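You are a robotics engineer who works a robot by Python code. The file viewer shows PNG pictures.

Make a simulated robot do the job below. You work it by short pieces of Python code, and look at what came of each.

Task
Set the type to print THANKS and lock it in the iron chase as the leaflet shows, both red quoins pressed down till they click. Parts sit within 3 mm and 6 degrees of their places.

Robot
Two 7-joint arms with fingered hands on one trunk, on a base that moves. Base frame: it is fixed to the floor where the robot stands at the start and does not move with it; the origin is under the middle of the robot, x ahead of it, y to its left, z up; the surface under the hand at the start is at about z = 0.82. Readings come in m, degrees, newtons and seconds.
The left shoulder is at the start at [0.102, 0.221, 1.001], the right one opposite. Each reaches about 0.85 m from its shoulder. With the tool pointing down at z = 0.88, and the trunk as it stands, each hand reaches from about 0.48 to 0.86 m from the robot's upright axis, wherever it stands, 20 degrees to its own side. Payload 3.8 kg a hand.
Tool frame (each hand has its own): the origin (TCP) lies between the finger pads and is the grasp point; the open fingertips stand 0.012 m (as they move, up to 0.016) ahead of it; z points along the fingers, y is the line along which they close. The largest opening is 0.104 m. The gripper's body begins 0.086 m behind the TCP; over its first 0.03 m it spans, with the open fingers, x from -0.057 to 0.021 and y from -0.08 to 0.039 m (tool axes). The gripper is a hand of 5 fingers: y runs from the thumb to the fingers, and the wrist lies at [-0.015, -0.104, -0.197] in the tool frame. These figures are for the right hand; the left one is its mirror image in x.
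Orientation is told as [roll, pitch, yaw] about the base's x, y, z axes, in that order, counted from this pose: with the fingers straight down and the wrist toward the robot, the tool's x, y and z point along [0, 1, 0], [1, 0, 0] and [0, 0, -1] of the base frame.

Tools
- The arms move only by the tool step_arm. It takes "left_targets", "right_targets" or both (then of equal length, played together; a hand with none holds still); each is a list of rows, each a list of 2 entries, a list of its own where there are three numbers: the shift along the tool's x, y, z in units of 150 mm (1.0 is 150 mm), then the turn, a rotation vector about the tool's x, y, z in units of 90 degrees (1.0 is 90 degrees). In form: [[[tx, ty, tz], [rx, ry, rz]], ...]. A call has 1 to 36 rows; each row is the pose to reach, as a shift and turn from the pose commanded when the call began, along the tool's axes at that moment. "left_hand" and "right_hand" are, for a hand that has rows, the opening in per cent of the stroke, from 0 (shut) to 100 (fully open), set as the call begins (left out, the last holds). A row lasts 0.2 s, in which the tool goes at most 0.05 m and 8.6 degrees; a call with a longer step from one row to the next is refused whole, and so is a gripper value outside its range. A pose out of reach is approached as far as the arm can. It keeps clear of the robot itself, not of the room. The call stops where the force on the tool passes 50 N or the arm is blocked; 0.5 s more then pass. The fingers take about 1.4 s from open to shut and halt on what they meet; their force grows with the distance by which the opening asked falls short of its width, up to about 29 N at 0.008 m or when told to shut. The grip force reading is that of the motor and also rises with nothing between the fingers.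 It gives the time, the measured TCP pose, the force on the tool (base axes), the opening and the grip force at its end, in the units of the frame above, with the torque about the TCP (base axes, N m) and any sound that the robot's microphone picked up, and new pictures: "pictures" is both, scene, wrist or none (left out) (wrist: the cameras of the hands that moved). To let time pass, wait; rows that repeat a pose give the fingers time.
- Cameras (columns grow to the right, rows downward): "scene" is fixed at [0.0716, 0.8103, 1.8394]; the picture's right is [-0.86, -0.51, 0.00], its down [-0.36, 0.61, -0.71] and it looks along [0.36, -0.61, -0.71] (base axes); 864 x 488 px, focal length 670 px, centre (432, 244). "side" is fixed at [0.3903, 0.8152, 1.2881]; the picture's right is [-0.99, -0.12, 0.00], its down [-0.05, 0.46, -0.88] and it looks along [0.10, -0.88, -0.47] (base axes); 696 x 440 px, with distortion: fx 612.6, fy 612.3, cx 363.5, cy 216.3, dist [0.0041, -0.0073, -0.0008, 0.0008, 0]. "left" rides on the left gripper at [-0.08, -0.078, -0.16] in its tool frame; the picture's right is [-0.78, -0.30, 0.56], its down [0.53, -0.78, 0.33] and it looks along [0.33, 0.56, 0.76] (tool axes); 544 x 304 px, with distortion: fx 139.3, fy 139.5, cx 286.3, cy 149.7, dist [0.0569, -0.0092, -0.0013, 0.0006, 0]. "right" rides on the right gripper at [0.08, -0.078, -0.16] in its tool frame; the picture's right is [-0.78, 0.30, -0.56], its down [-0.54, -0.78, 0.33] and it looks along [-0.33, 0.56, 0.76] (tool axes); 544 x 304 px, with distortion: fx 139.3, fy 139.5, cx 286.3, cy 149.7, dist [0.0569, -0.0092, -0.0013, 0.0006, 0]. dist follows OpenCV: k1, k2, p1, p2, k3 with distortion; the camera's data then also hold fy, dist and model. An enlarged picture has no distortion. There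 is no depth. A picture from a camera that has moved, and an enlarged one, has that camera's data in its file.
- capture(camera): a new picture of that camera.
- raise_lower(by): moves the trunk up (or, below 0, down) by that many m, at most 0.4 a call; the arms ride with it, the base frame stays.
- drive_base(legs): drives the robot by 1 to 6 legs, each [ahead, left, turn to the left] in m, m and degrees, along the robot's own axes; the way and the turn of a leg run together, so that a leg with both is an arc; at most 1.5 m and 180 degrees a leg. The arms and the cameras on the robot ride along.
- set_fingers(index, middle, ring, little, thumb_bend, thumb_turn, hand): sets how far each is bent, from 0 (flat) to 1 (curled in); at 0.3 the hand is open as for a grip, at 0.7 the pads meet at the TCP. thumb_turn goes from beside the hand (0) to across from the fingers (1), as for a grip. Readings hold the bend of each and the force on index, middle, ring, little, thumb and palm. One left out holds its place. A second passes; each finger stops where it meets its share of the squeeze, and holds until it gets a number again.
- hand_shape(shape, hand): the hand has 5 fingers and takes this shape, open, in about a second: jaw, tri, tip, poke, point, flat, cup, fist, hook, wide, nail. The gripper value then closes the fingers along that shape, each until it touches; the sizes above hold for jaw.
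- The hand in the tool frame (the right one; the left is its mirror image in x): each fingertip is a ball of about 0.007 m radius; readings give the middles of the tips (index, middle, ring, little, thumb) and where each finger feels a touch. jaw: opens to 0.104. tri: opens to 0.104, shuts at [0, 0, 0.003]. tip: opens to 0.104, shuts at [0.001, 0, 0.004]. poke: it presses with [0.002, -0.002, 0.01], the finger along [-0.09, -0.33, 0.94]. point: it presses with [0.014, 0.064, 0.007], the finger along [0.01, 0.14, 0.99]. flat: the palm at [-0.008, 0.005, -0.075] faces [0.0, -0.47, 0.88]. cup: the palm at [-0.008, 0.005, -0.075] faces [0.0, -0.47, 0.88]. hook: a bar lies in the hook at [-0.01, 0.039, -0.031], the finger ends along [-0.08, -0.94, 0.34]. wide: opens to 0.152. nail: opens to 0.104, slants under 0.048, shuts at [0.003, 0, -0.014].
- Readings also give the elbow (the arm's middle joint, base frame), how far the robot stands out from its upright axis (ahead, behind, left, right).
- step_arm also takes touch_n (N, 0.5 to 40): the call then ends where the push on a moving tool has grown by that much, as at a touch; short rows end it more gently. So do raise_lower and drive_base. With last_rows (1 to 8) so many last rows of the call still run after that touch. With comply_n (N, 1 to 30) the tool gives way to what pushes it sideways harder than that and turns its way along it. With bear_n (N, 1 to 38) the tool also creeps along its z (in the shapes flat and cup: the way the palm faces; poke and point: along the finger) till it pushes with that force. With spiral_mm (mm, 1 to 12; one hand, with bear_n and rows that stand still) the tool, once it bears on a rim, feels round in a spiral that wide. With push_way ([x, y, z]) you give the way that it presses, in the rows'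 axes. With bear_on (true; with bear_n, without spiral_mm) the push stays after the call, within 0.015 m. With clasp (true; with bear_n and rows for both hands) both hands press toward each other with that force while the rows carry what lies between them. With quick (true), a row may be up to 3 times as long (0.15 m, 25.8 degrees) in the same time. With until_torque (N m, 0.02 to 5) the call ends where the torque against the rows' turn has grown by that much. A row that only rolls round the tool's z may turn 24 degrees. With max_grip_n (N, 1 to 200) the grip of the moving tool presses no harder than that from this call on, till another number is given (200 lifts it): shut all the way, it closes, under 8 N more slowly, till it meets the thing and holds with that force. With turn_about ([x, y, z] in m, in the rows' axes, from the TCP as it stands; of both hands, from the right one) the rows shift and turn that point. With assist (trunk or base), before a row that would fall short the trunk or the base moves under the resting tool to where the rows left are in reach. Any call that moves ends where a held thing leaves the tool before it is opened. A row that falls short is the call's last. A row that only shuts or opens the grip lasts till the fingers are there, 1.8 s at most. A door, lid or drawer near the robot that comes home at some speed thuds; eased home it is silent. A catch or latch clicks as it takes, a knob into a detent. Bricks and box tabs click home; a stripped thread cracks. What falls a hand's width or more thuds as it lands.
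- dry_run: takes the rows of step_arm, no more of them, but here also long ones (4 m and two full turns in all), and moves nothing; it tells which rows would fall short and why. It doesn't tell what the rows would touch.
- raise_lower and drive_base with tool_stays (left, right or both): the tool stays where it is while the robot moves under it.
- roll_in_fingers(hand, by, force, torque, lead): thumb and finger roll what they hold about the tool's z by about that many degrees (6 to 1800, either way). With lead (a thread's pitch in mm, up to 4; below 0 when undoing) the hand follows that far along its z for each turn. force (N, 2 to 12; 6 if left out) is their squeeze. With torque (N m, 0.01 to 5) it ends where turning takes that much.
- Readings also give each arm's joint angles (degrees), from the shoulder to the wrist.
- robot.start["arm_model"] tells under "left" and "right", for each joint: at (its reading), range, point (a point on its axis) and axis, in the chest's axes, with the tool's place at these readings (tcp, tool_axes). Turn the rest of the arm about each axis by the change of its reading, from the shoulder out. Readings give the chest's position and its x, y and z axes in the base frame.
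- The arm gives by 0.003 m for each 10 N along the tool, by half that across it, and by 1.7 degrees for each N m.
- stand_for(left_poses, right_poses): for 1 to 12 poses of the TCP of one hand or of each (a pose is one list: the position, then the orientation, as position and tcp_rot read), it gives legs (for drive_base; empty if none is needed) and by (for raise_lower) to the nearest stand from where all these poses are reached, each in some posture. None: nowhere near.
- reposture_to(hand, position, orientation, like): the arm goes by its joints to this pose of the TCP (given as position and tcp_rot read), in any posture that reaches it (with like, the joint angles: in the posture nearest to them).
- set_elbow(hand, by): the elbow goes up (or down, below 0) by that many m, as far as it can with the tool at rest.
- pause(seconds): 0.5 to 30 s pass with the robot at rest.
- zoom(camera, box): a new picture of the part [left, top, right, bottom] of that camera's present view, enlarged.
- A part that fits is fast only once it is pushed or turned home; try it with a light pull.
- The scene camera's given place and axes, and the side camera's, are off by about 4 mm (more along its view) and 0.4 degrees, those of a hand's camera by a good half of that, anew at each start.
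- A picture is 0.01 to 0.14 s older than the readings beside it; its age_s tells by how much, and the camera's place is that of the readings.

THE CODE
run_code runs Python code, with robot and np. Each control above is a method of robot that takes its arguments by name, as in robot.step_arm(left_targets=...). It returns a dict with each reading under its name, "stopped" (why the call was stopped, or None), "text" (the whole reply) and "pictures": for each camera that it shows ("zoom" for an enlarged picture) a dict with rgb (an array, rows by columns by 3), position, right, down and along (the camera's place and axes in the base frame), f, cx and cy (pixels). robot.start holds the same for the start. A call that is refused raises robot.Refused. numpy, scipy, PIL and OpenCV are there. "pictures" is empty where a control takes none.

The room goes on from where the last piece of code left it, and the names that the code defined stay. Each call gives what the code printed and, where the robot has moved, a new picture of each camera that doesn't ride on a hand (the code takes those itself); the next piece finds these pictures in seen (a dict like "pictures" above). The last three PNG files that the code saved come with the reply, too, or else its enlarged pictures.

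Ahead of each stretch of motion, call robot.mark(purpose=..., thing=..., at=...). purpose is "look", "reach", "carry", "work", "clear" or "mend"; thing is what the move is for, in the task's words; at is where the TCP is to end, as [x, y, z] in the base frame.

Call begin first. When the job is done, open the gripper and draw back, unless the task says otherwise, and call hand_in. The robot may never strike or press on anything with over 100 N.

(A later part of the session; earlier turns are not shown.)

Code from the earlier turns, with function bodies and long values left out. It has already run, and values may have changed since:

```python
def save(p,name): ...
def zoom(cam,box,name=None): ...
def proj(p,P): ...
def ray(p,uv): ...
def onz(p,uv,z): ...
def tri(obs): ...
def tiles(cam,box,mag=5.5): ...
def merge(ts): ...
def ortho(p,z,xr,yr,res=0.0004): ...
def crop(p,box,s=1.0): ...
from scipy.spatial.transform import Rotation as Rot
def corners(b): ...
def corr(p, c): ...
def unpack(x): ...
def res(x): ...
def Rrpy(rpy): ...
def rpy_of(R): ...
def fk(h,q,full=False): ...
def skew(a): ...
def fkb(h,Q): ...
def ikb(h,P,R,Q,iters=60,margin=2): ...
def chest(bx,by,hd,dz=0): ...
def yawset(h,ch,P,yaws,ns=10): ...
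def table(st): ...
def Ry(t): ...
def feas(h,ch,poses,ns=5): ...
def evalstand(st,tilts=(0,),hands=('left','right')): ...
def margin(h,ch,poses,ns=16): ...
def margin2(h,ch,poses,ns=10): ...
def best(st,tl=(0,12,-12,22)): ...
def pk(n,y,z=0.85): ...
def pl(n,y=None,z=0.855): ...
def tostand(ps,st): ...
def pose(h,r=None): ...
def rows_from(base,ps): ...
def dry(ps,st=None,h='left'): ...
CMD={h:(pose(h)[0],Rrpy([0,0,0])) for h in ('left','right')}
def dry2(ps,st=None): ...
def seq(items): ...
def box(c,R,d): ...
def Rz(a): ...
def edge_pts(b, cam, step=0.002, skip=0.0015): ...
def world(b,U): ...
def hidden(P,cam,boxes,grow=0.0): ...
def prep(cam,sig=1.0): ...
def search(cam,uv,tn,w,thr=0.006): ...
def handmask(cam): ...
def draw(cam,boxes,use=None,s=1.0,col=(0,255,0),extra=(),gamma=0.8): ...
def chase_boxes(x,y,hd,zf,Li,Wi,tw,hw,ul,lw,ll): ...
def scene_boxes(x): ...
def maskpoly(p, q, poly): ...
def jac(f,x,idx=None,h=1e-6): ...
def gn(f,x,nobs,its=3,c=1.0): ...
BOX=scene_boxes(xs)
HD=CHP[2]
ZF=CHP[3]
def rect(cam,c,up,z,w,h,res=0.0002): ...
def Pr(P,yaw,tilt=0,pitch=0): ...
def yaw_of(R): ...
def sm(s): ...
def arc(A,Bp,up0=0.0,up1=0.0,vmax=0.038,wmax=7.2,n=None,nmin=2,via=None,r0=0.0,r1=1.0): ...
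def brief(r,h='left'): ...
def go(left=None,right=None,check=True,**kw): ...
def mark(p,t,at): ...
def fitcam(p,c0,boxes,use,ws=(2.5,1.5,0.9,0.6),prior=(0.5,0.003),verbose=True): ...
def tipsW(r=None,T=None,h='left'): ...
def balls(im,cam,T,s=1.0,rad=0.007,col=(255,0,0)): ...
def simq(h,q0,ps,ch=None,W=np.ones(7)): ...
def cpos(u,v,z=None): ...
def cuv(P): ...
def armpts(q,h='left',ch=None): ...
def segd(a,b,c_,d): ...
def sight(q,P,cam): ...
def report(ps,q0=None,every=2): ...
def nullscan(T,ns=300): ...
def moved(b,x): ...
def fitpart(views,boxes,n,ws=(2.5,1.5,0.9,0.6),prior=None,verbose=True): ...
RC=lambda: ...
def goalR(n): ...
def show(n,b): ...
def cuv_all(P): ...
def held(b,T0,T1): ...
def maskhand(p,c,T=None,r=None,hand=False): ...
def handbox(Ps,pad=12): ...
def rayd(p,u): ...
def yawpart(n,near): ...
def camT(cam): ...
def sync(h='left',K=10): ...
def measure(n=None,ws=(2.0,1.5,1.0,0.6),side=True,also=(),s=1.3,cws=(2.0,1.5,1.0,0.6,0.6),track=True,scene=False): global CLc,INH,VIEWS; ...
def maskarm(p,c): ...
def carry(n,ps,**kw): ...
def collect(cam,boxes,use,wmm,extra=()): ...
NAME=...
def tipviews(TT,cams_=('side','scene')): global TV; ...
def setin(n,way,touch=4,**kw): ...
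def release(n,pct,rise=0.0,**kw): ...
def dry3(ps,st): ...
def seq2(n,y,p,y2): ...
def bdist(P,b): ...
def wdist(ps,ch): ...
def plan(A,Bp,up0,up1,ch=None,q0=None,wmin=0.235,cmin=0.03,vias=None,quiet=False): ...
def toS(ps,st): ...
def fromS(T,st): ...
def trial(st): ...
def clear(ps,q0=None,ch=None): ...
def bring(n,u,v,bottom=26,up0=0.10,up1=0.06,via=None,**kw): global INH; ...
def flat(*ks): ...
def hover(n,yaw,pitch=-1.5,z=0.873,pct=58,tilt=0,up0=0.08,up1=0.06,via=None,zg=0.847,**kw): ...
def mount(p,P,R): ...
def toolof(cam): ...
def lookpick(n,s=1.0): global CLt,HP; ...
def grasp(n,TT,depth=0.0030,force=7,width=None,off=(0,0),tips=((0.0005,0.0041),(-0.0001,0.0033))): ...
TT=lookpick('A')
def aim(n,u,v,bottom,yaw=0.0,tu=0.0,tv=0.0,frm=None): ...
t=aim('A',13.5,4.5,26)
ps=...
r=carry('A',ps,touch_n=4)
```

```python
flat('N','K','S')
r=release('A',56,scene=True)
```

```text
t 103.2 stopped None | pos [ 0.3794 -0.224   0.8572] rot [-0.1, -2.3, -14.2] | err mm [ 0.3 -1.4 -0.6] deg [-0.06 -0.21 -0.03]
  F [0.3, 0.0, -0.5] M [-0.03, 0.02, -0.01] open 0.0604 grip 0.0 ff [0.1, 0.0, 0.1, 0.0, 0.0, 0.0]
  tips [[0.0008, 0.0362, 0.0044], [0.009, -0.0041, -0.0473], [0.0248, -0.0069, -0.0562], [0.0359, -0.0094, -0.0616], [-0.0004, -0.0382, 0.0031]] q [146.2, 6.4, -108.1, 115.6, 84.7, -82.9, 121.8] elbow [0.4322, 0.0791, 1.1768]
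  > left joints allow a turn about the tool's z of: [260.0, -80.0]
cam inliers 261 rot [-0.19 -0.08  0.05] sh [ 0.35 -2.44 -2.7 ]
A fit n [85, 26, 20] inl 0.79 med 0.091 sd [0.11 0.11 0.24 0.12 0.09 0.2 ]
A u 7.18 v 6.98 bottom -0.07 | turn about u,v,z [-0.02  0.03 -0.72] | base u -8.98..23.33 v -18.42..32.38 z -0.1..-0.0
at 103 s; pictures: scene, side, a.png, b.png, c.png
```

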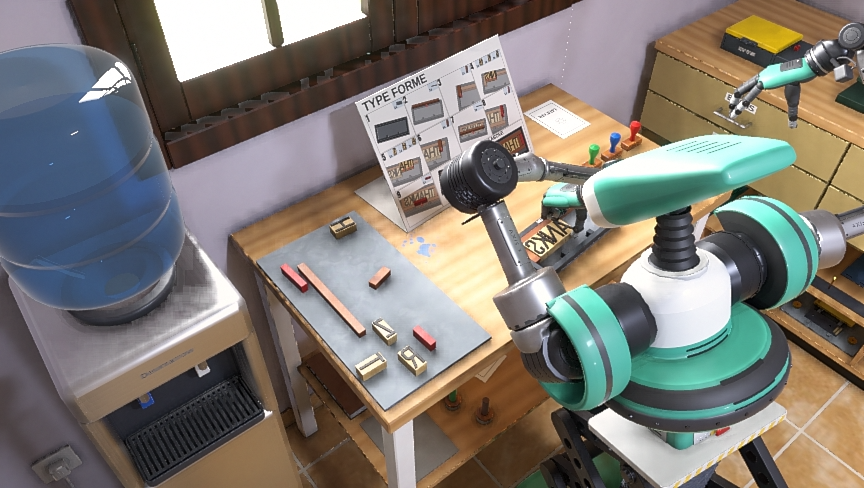

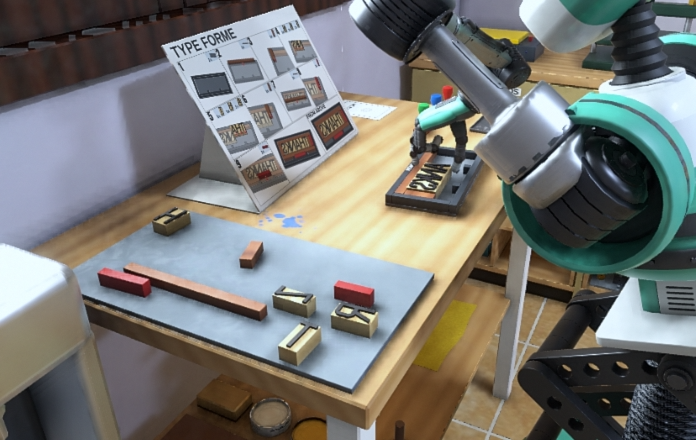

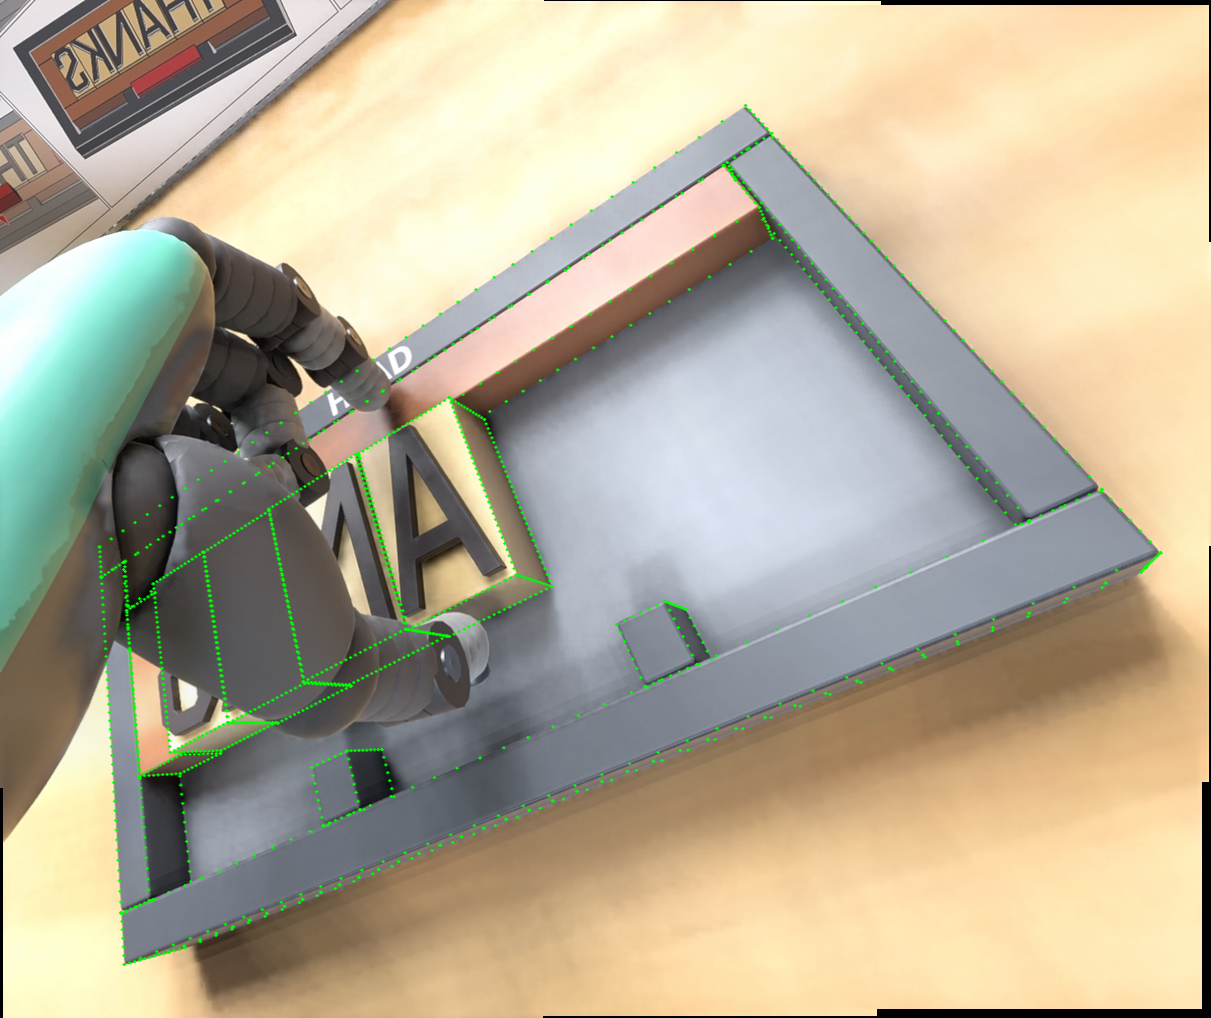

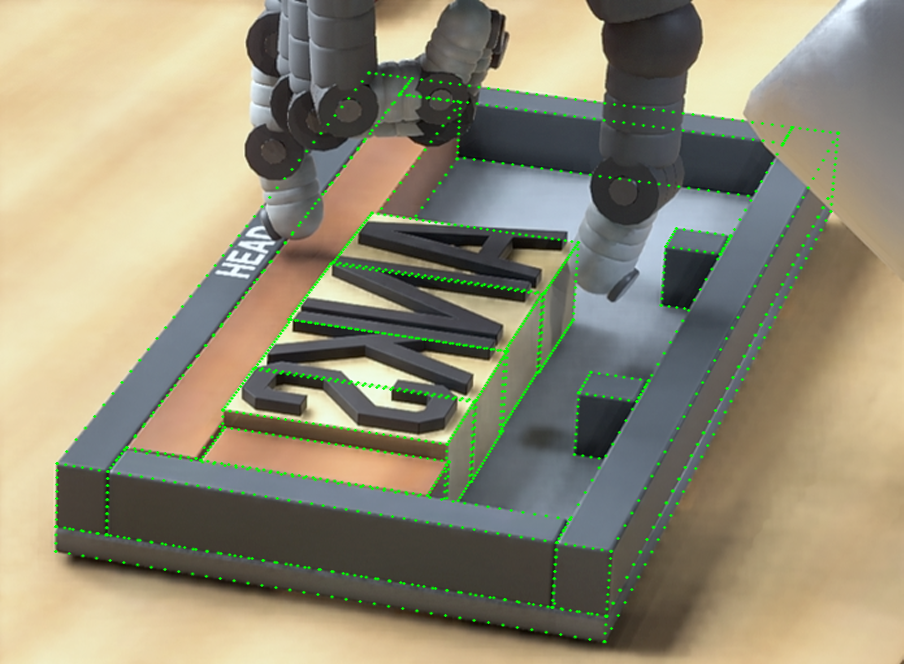

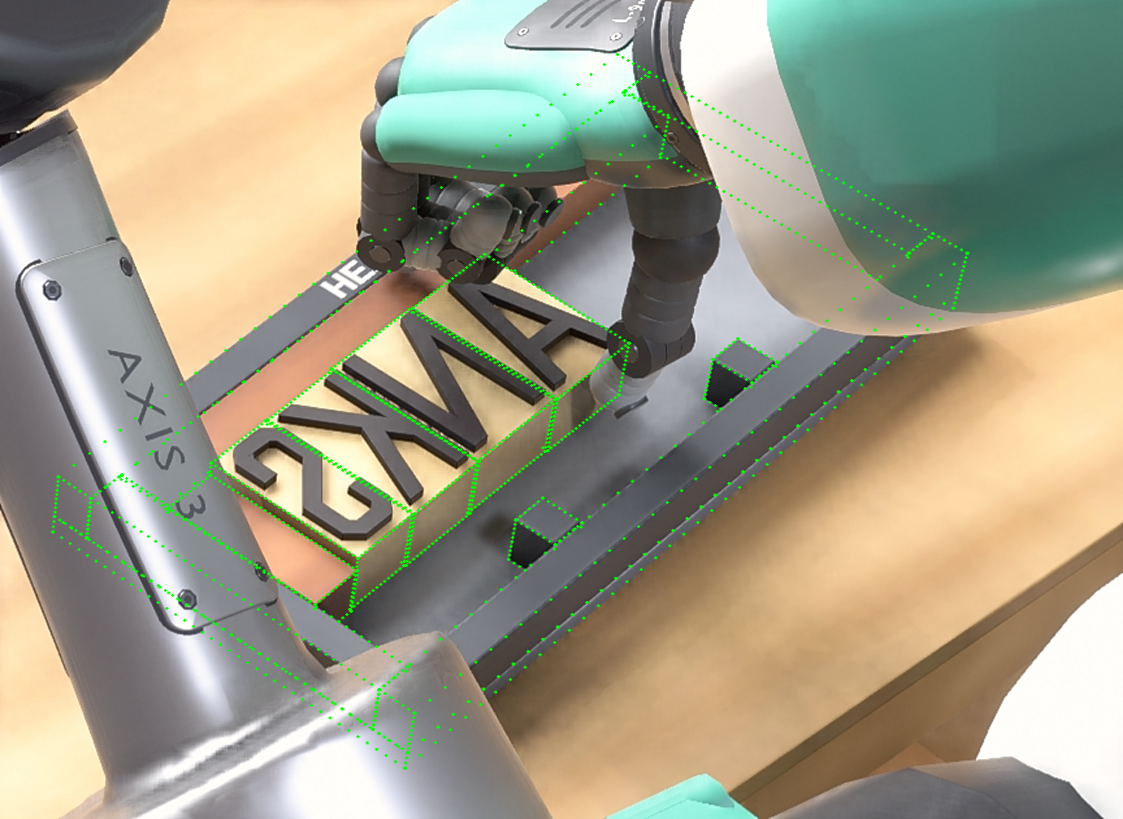

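```python
flat('A')
r=hover('H',yawpart('H',-114),pitch=-1.0,tilt=12,via=[0.70,0.26,0.94],up1=0.05)
if r: TT=lookpick('H'); tipviews(TT)
```

```text
clearance {'leaflet': (0.043, 'hand', 17), 'cooler': (0.115, 'fore', 15), 'bottle': (0.138, 'fore', 15), 'tray': (0.106, 'wrist', 19)}
every row is in reach
t 107.5 stopped None | pos [0.7889 0.0097 0.8733] rot [11.9, -0.7, -114.1] | err mm [ 2.5 -0.9  0.3] deg [ 0.3  -0.02  0.05]
  F [0.5, -0.8, 0.2] M [-0.05, -0.02, 0.0] open 0.0623 grip 0.2 ff [0.1, 0.0, 0.0, 0.1, 0.1, 0.1]
  tips [[0.0001, 0.0369, 0.0039], [0.0098, -0.0042, -0.0471], [0.0253, -0.0074, -0.0548], [0.0359, -0.0094, -0.0616], [-0.0004, -0.0382, 0.0031]] q [120.1, 45.2, -102.4, 44.6, 136.0, -80.4, -92.2] elbow [0.5051, 0.2474, 1.0498]
  > left joints allow a turn about the tool's z of: [10.0, -220.0]
cam fit: n 89 inl 0.83 med mm 0.086 rot [-0.06  0.02 -0.18] sh [ 0.27 -2.7  -1.46]
true-read [-1.7 -0.7 -0.3] true-cmd [ 0.8 -1.6 -0. ] rot [ 0.09  0.07 -0.28]
at 108 s; pictures: scene, side, a.png, b.png
```

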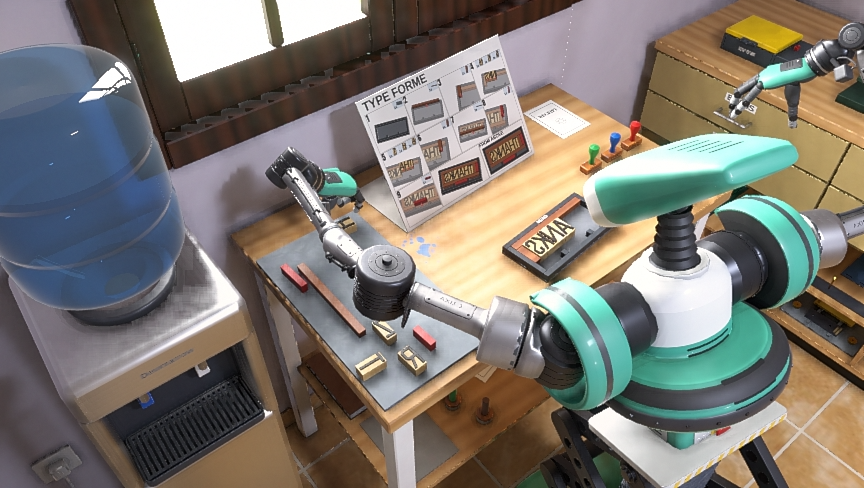

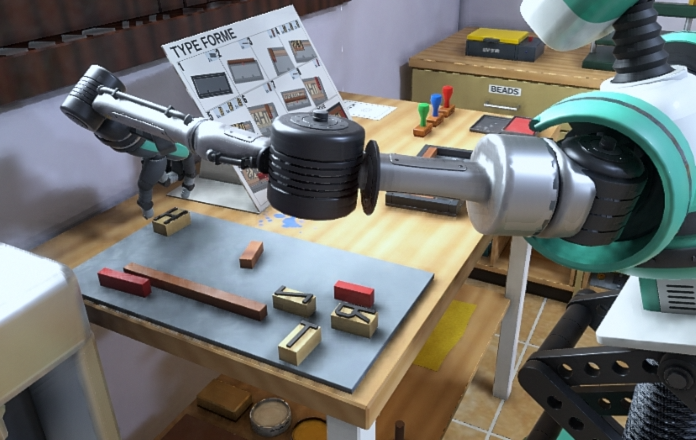

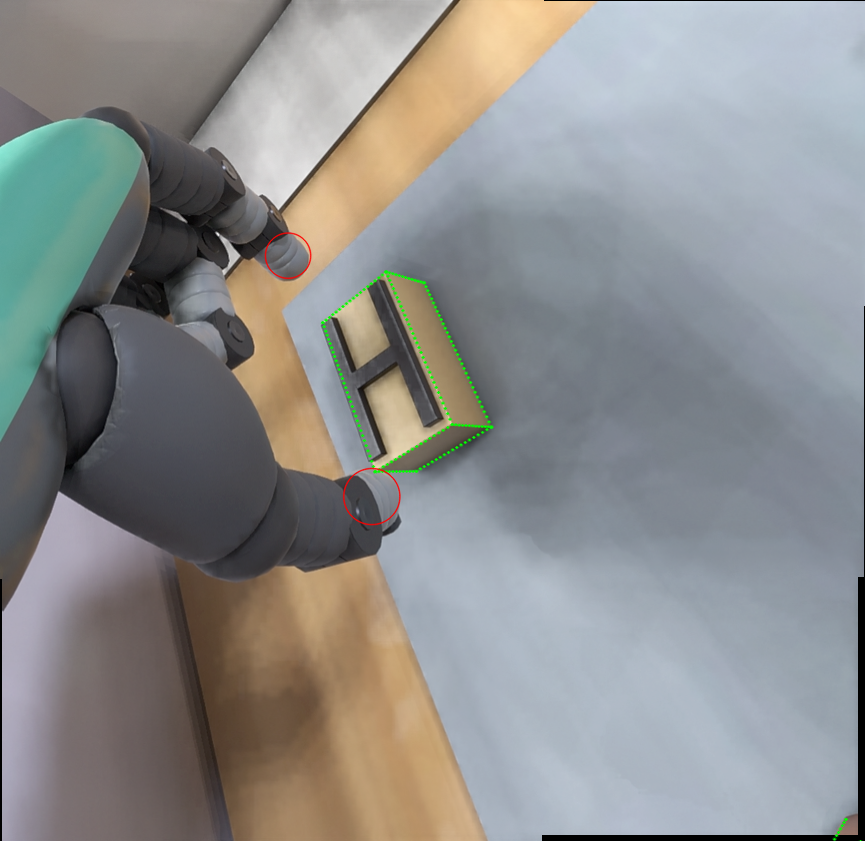

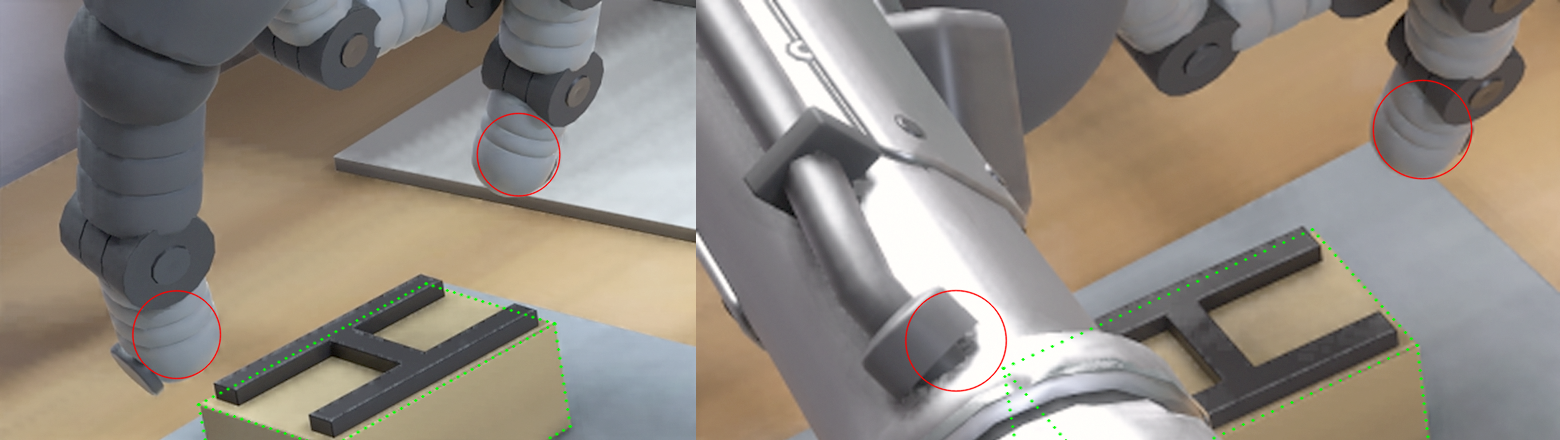

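```python
r=grasp('H',TT)
if r:
    t=aim('H',41.0,4.5,26); print(rpy_of(t[1]))
    r=bring('H',41.0,4.5,26,up0=0.07,via=[0.70,0.26,0.94])
    if r: measure('H',ws=(4,3,2,1.2,0.7),cws=(3,2,1.5,1,0.6),also=['A'],scene=True)
```

```text
descent [ -1.9   1.5 -24.9]
t 108.9 stopped None | pos [0.7849 0.0122 0.8473] rot [11.9, -0.7, -114.2] | err mm [ 0.3  0.  -0.8] deg [ 0.3  -0.02 -0.05]
  F [0.2, 0.1, -0.1] M [0.0, -0.03, 0.01] open 0.0623 grip 0.2 ff [0.0, 0.1, 0.0, 0.0, 0.0, 0.1]
  tips [[0.0001, 0.0369, 0.0039], [0.0098, -0.0042, -0.0471], [0.0253, -0.0074, -0.0548], [0.0359, -0.0094, -0.0616], [-0.0004, -0.0382, 0.0031]] q [119.4, 46.9, -105.5, 47.7, 138.1, -77.0, -93.5] elbow [0.5044, 0.2536, 1.0372]
  > left joints allow a turn about the tool's z of: [20.0, -60.0]
t 110.4 stopped None | pos [0.7849 0.0122 0.8471] rot [11.9, -0.7, -114.2] | err mm [ 0.3  0.  -1. ] deg [ 0.3  -0.02 -0.05]
  F [-0.1, -0.1, -0.3] M [-0.01, 0.0, 0.04] open 0.0447 grip 6.9 ff [6.4, 0.1, 0.0, 0.0, 6.5, 0.1]
  tips [[0.0001, 0.0279, 0.0044], [0.0096, -0.0038, -0.0536], [0.0246, -0.0068, -0.0611], [0.0363, -0.0078, -0.0661], [-0.0004, -0.0328, 0.0031]] q [119.4, 46.9, -105.5, 47.7, 138.1, -77.0, -93.4] elbow [0.5044, 0.2536, 1.0372]
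  > left_touch: [[-0.0001, 0.0242, 0.0038], -, -, -, [-0.0003, -0.0267, 0.0036]]
  > left joints allow a turn about the tool's z of: [20.0, -60.0]
[ 12.0018  -0.9781 -14.4909]
clearance {'leaflet': (0.047, 'hand', 1), 'cooler': (0.11, 'fore', 2), 'bottle': (0.138, 'fore', 2), 'tray': (0.113, 'wrist', 0)}
t 114.7 stopped None | pos [ 0.3658 -0.2629  0.8742] rot [11.9, -0.8, -14.7] | err mm [ 0.6 -1.8  0.2] deg [-0.05  0.2  -0.21]
  F [0.3, -0.7, 0.3] M [-0.02, 0.0, 0.03] open 0.0443 grip 6.6 ff [6.3, 0.0, 0.0, 0.0, 6.4, 0.0]
  tips [[0.0001, 0.0279, 0.0044], [0.0089, -0.0028, -0.0581], [0.0244, -0.0047, -0.065], [0.0368, -0.0045, -0.0707], [0.0, -0.032, 0.0028]] q [136.0, -5.1, -100.0, 95.9, 85.0, -99.7, 107.4] elbow [0.4175, 0.0167, 1.1365]
  > left_touch: [[-0.0005, 0.0238, 0.0041], -, -, -, [0.0006, -0.0267, 0.0038]]
  > left joints allow a turn about the tool's z of: [190.0, -50.0]
cam inliers 272 rot [-0.11  0.05 -0.06] sh [ 1.21 -4.9  -1.94]
H fit n [66, 72, 72] inl 0.73 med 0.096 sd [0.37 0.28 0.23 0.08 0.09 0.09]
H u 44.55 v 3.59 bottom 27.11 | turn about u,v,z [-0.17 -1.12 -0.2 ] | base u 29.76..59.73 v -21.69..28.81 z 26.7..27.5
A fit n [1, 34, 37] inl 0.86 med 0.052 sd [0.11 0.11 0.52 0.1  0.35 0.23]
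A u 7.19 v 6.95 bottom -0.12 | turn about u,v,z [-0.01  0.   -0.54] | base u -8.88..23.27 v -18.40..32.30 z -0.1..-0.1
at 115 s; pictures: scene, side, a.png, b.png, c.png
```

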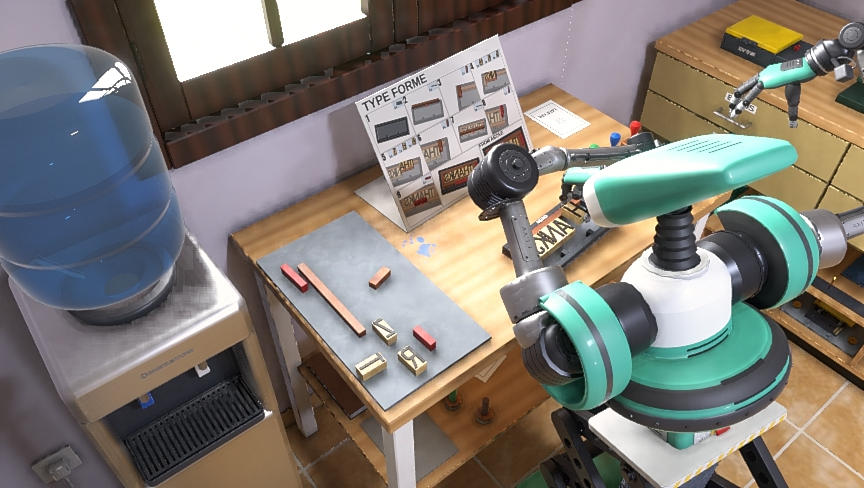

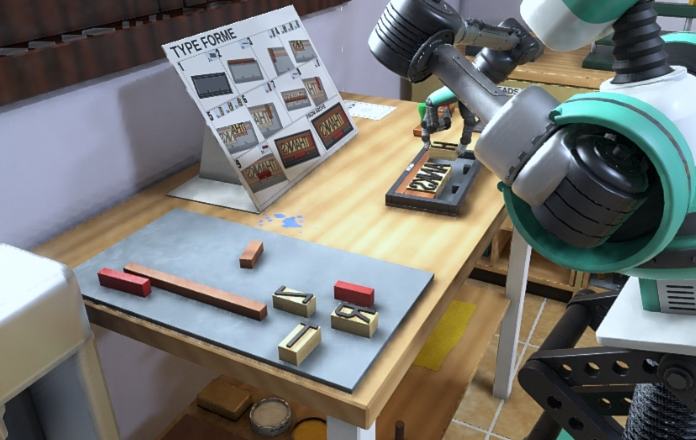

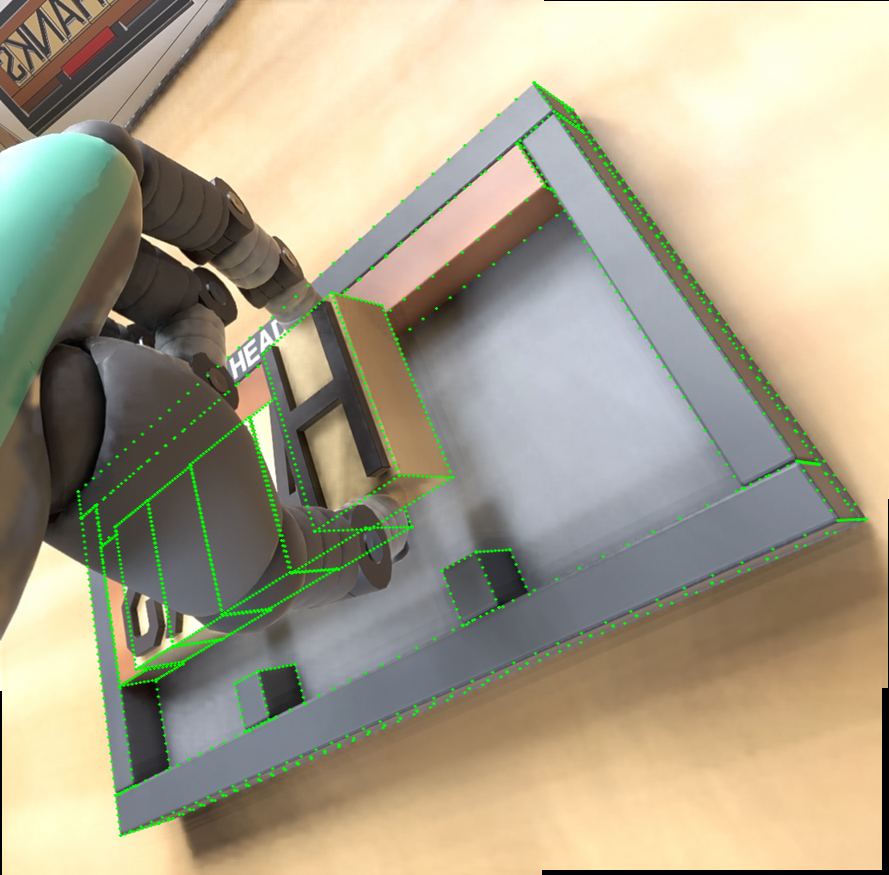

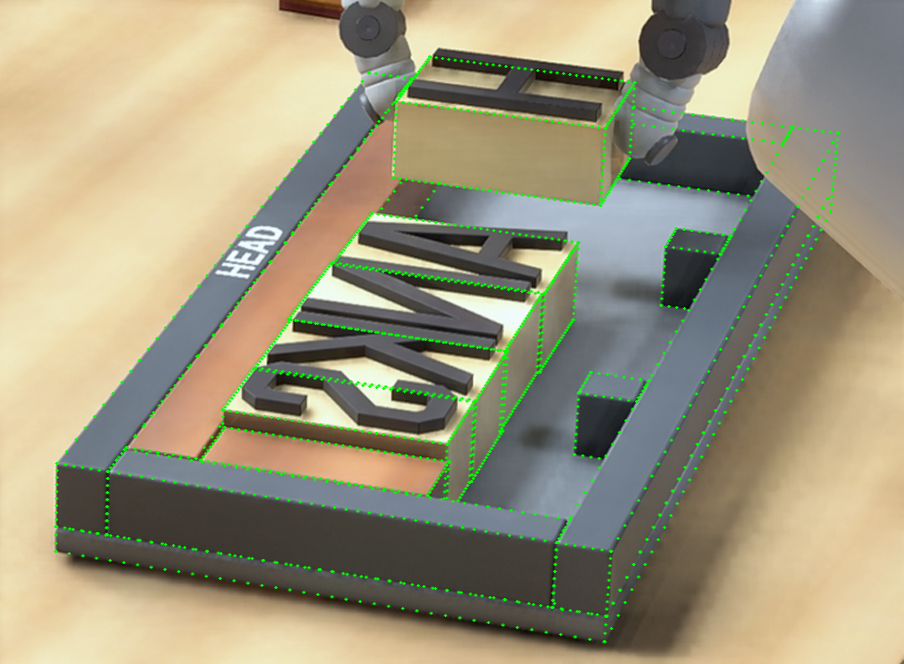

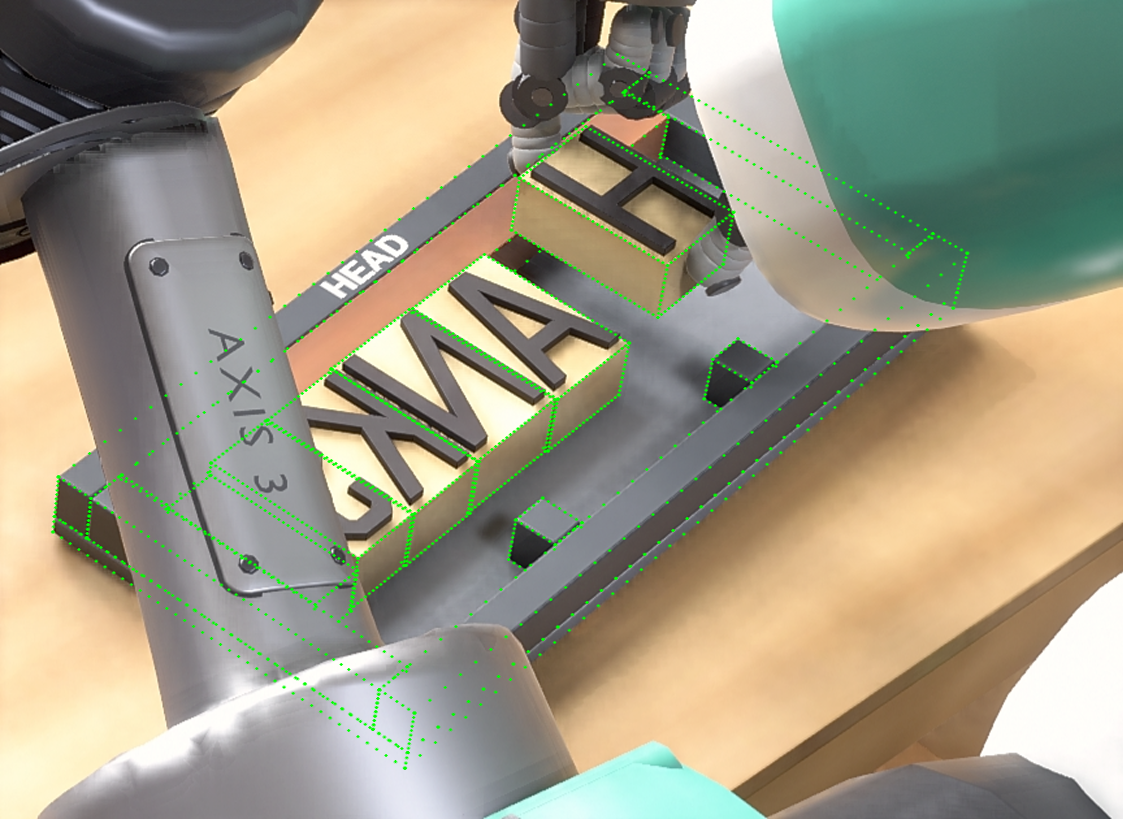

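```python
flat('A')
r=setin('H',[(43.0,4.8,23.5),(41.0,6.1,17),(39.8,6.6,12),(37.6,6.8,10.2),(36.7,7.2,9.8),(36.7,8.2,9.6)],also=['A'],scene=True)
```

```text
t 116.5 stopped None | pos [ 0.3713 -0.2552  0.8566] rot [12.9, -1.1, -14.3] | err mm [-0.3 -0.4  0.1] deg [-0.2   0.1   0.01]
  F [-2.3, -3.4, 0.7] M [-0.01, 0.02, -0.02] open 0.0444 grip 7.1 ff [7.2, 0.0, 0.1, 0.1, 7.0, 0.1]
  tips [[0.0001, 0.0279, 0.0044], [0.0089, -0.0028, -0.0581], [0.0244, -0.0047, -0.065], [0.0368, -0.0045, -0.0707], [-0.0009, -0.0314, 0.0032]] q [127.4, -3.6, -97.3, 97.3, 77.2, -105.1, 107.7] elbow [0.4333, 0.0168, 1.1003]
  > left_touch: [[-0.0013, 0.0247, 0.0052], -, -, -, [-0.0012, -0.0269, 0.0028]]
  > left joints allow a turn about the tool's z of: [190.0, -50.0]
cam inliers 263 rot [-0.21 -0.04 -0.01] sh [ 1.   -3.57 -1.43]
H u 36.18 v 7.45 bottom 8.97 | turn about u,v,z [ 0.17 -0.13  0.19] | base u 21.22..51.18 v -17.77..32.73 z 8.9..9.1
H fit n [73, 39, 39] inl 0.81 med 0.078 sd [0.44 0.34 0.27 0.11 0.14 0.11]
H u 38.14 v 7.09 bottom 9.77 | turn about u,v,z [ 0.38 -4.95  0.04] | base u 24.12..53.85 v -18.05..32.36 z 8.3..11.3
A fit n [24, 30] inl 0.93 med 0.048 sd [0.11 0.11 0.61 0.13 0.54 0.28]
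A u 6.52 v 7.25 bottom -0.12 | turn about u,v,z [-0.01 -0.    0.28] | base u -9.45..22.48 v -18.03..32.53 z -0.1..-0.1
at 116 s; pictures: scene, side, a.png, b.png, c.png
```

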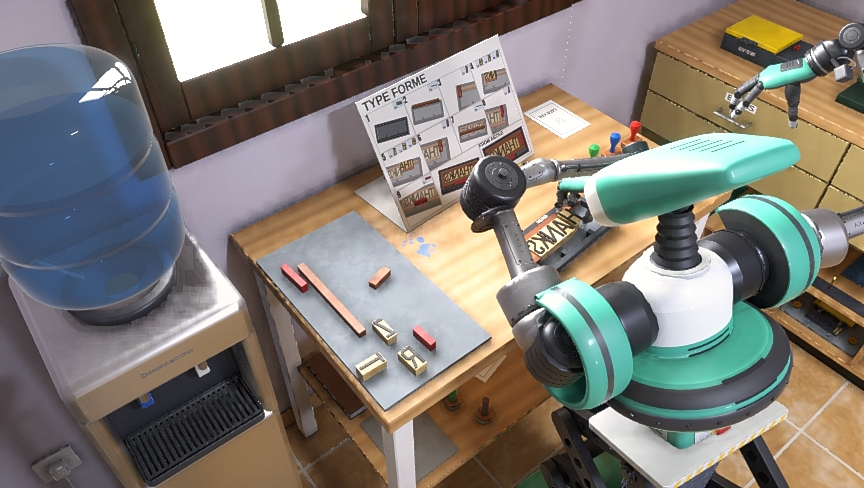

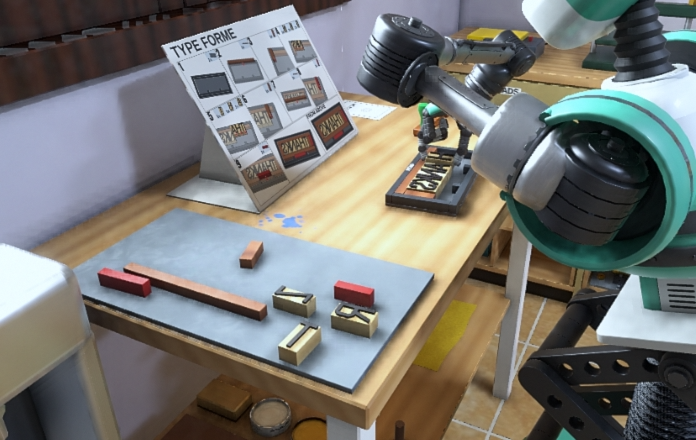

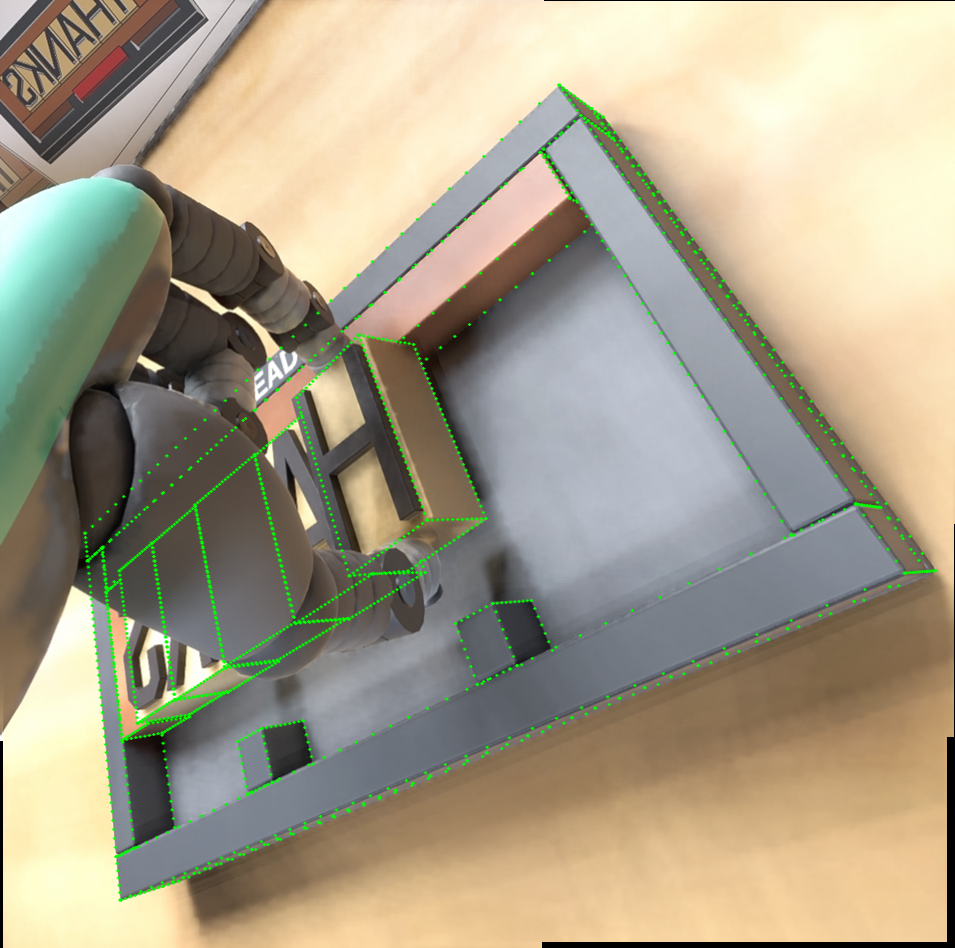

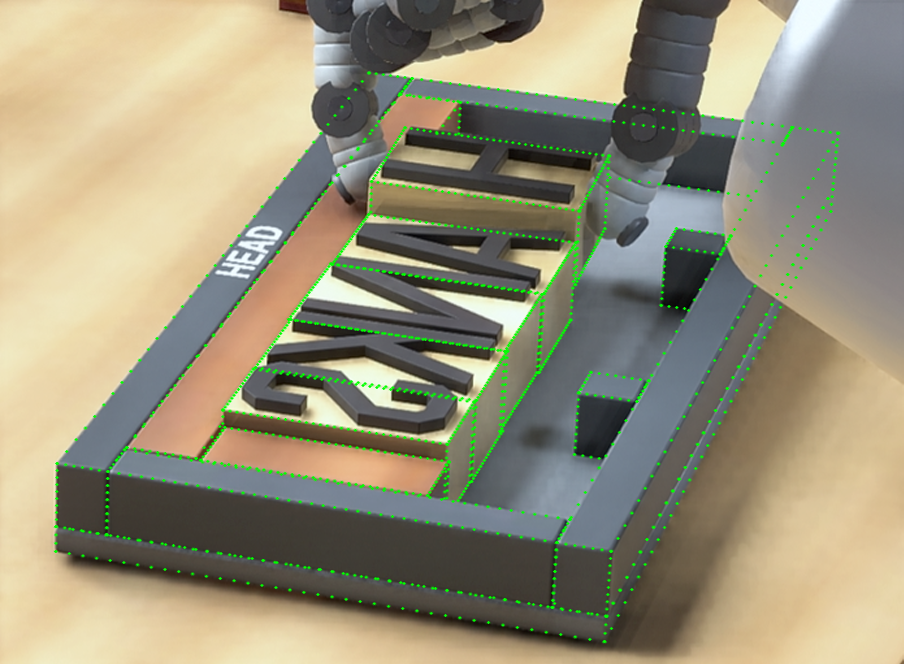

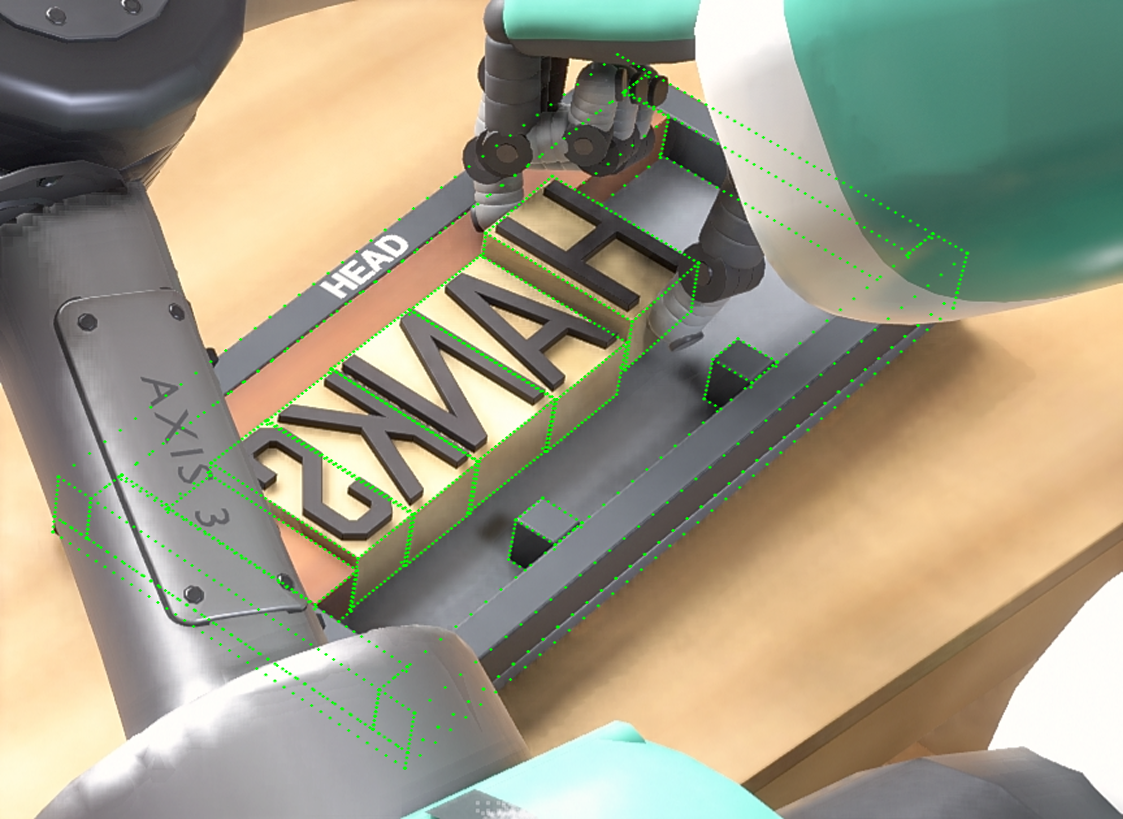

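```python
flat('A')
t=(CMD['left'][0]+RC()@[0.0009,-0.0003,0.0004],CMD['left'][1]); mark('carry',NAME['H'],t[0]); r=go([t])
BOX['H']=box(cpos(38.3,7.2,BOX['H'][0][2]),BOX['H'][1],BOX['H'][2])
r=release('H',56,rise=0.0006,scene=True)
```

```text
t 117.1 stopped None | pos [ 0.3713 -0.2556  0.8569] rot [13.0, -1.1, -14.3] | err mm [ 0.2 -0.   0. ] deg [-0.11  0.08  0.01]
  F [-1.0, -1.7, -0.1] M [0.01, -0.01, -0.06] open 0.0443 grip 6.9 ff [6.4, 0.1, 0.0, 0.1, 6.9, 0.0]
  tips [[0.0001, 0.0279, 0.0044], [0.0089, -0.0028, -0.0581], [0.0244, -0.0047, -0.065], [0.0368, -0.0045, -0.0707], [-0.0009, -0.0314, 0.0032]] q [127.4, -3.8, -97.3, 97.0, 77.3, -105.2, 107.5] elbow [0.4309, 0.0154, 1.1012]
  > left_touch: [[0.0004, 0.0241, 0.0039], -, -, -, [-0.0012, -0.0273, 0.0036]]
  > left joints allow a turn about the tool's z of: [190.0, -50.0]
t 118.8 stopped None | pos [ 0.3709 -0.2549  0.8572] rot [12.9, -1.0, -14.2] | err mm [-0.2  0.7 -0.3] deg [-0.18  0.2   0.11]
  F [-0.6, 0.0, -0.2] M [-0.01, 0.01, 0.02] open 0.0599 grip 0.1 ff [0.0, 0.1, 0.0, 0.0, 0.0, 0.0]
  tips [[-0.0006, 0.0364, 0.0036], [0.0089, -0.0035, -0.0469], [0.0246, -0.0072, -0.0565], [0.0355, -0.0077, -0.0622], [-0.0004, -0.0377, 0.0033]] q [127.5, -3.8, -97.3, 97.0, 77.3, -105.2, 107.5] elbow [0.4309, 0.0154, 1.1012]
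  > left joints allow a turn about the tool's z of: [190.0, -50.0]
cam inliers 265 rot [-0.17  0.   -0.01] sh [ 0.44 -4.59 -2.45]
H fit n [83, 28, 20] inl 0.78 med 0.072 sd [0.11 0.11 0.27 0.13 0.13 0.2 ]
H u 37.68 v 7.52 bottom -0.04 | turn about u,v,z [-0.01  0.01  0.29] | base u 22.65..52.71 v -17.76..32.79 z -0.0..-0.0
at 119 s; pictures: scene, side, a.png, b.png, c.png
```

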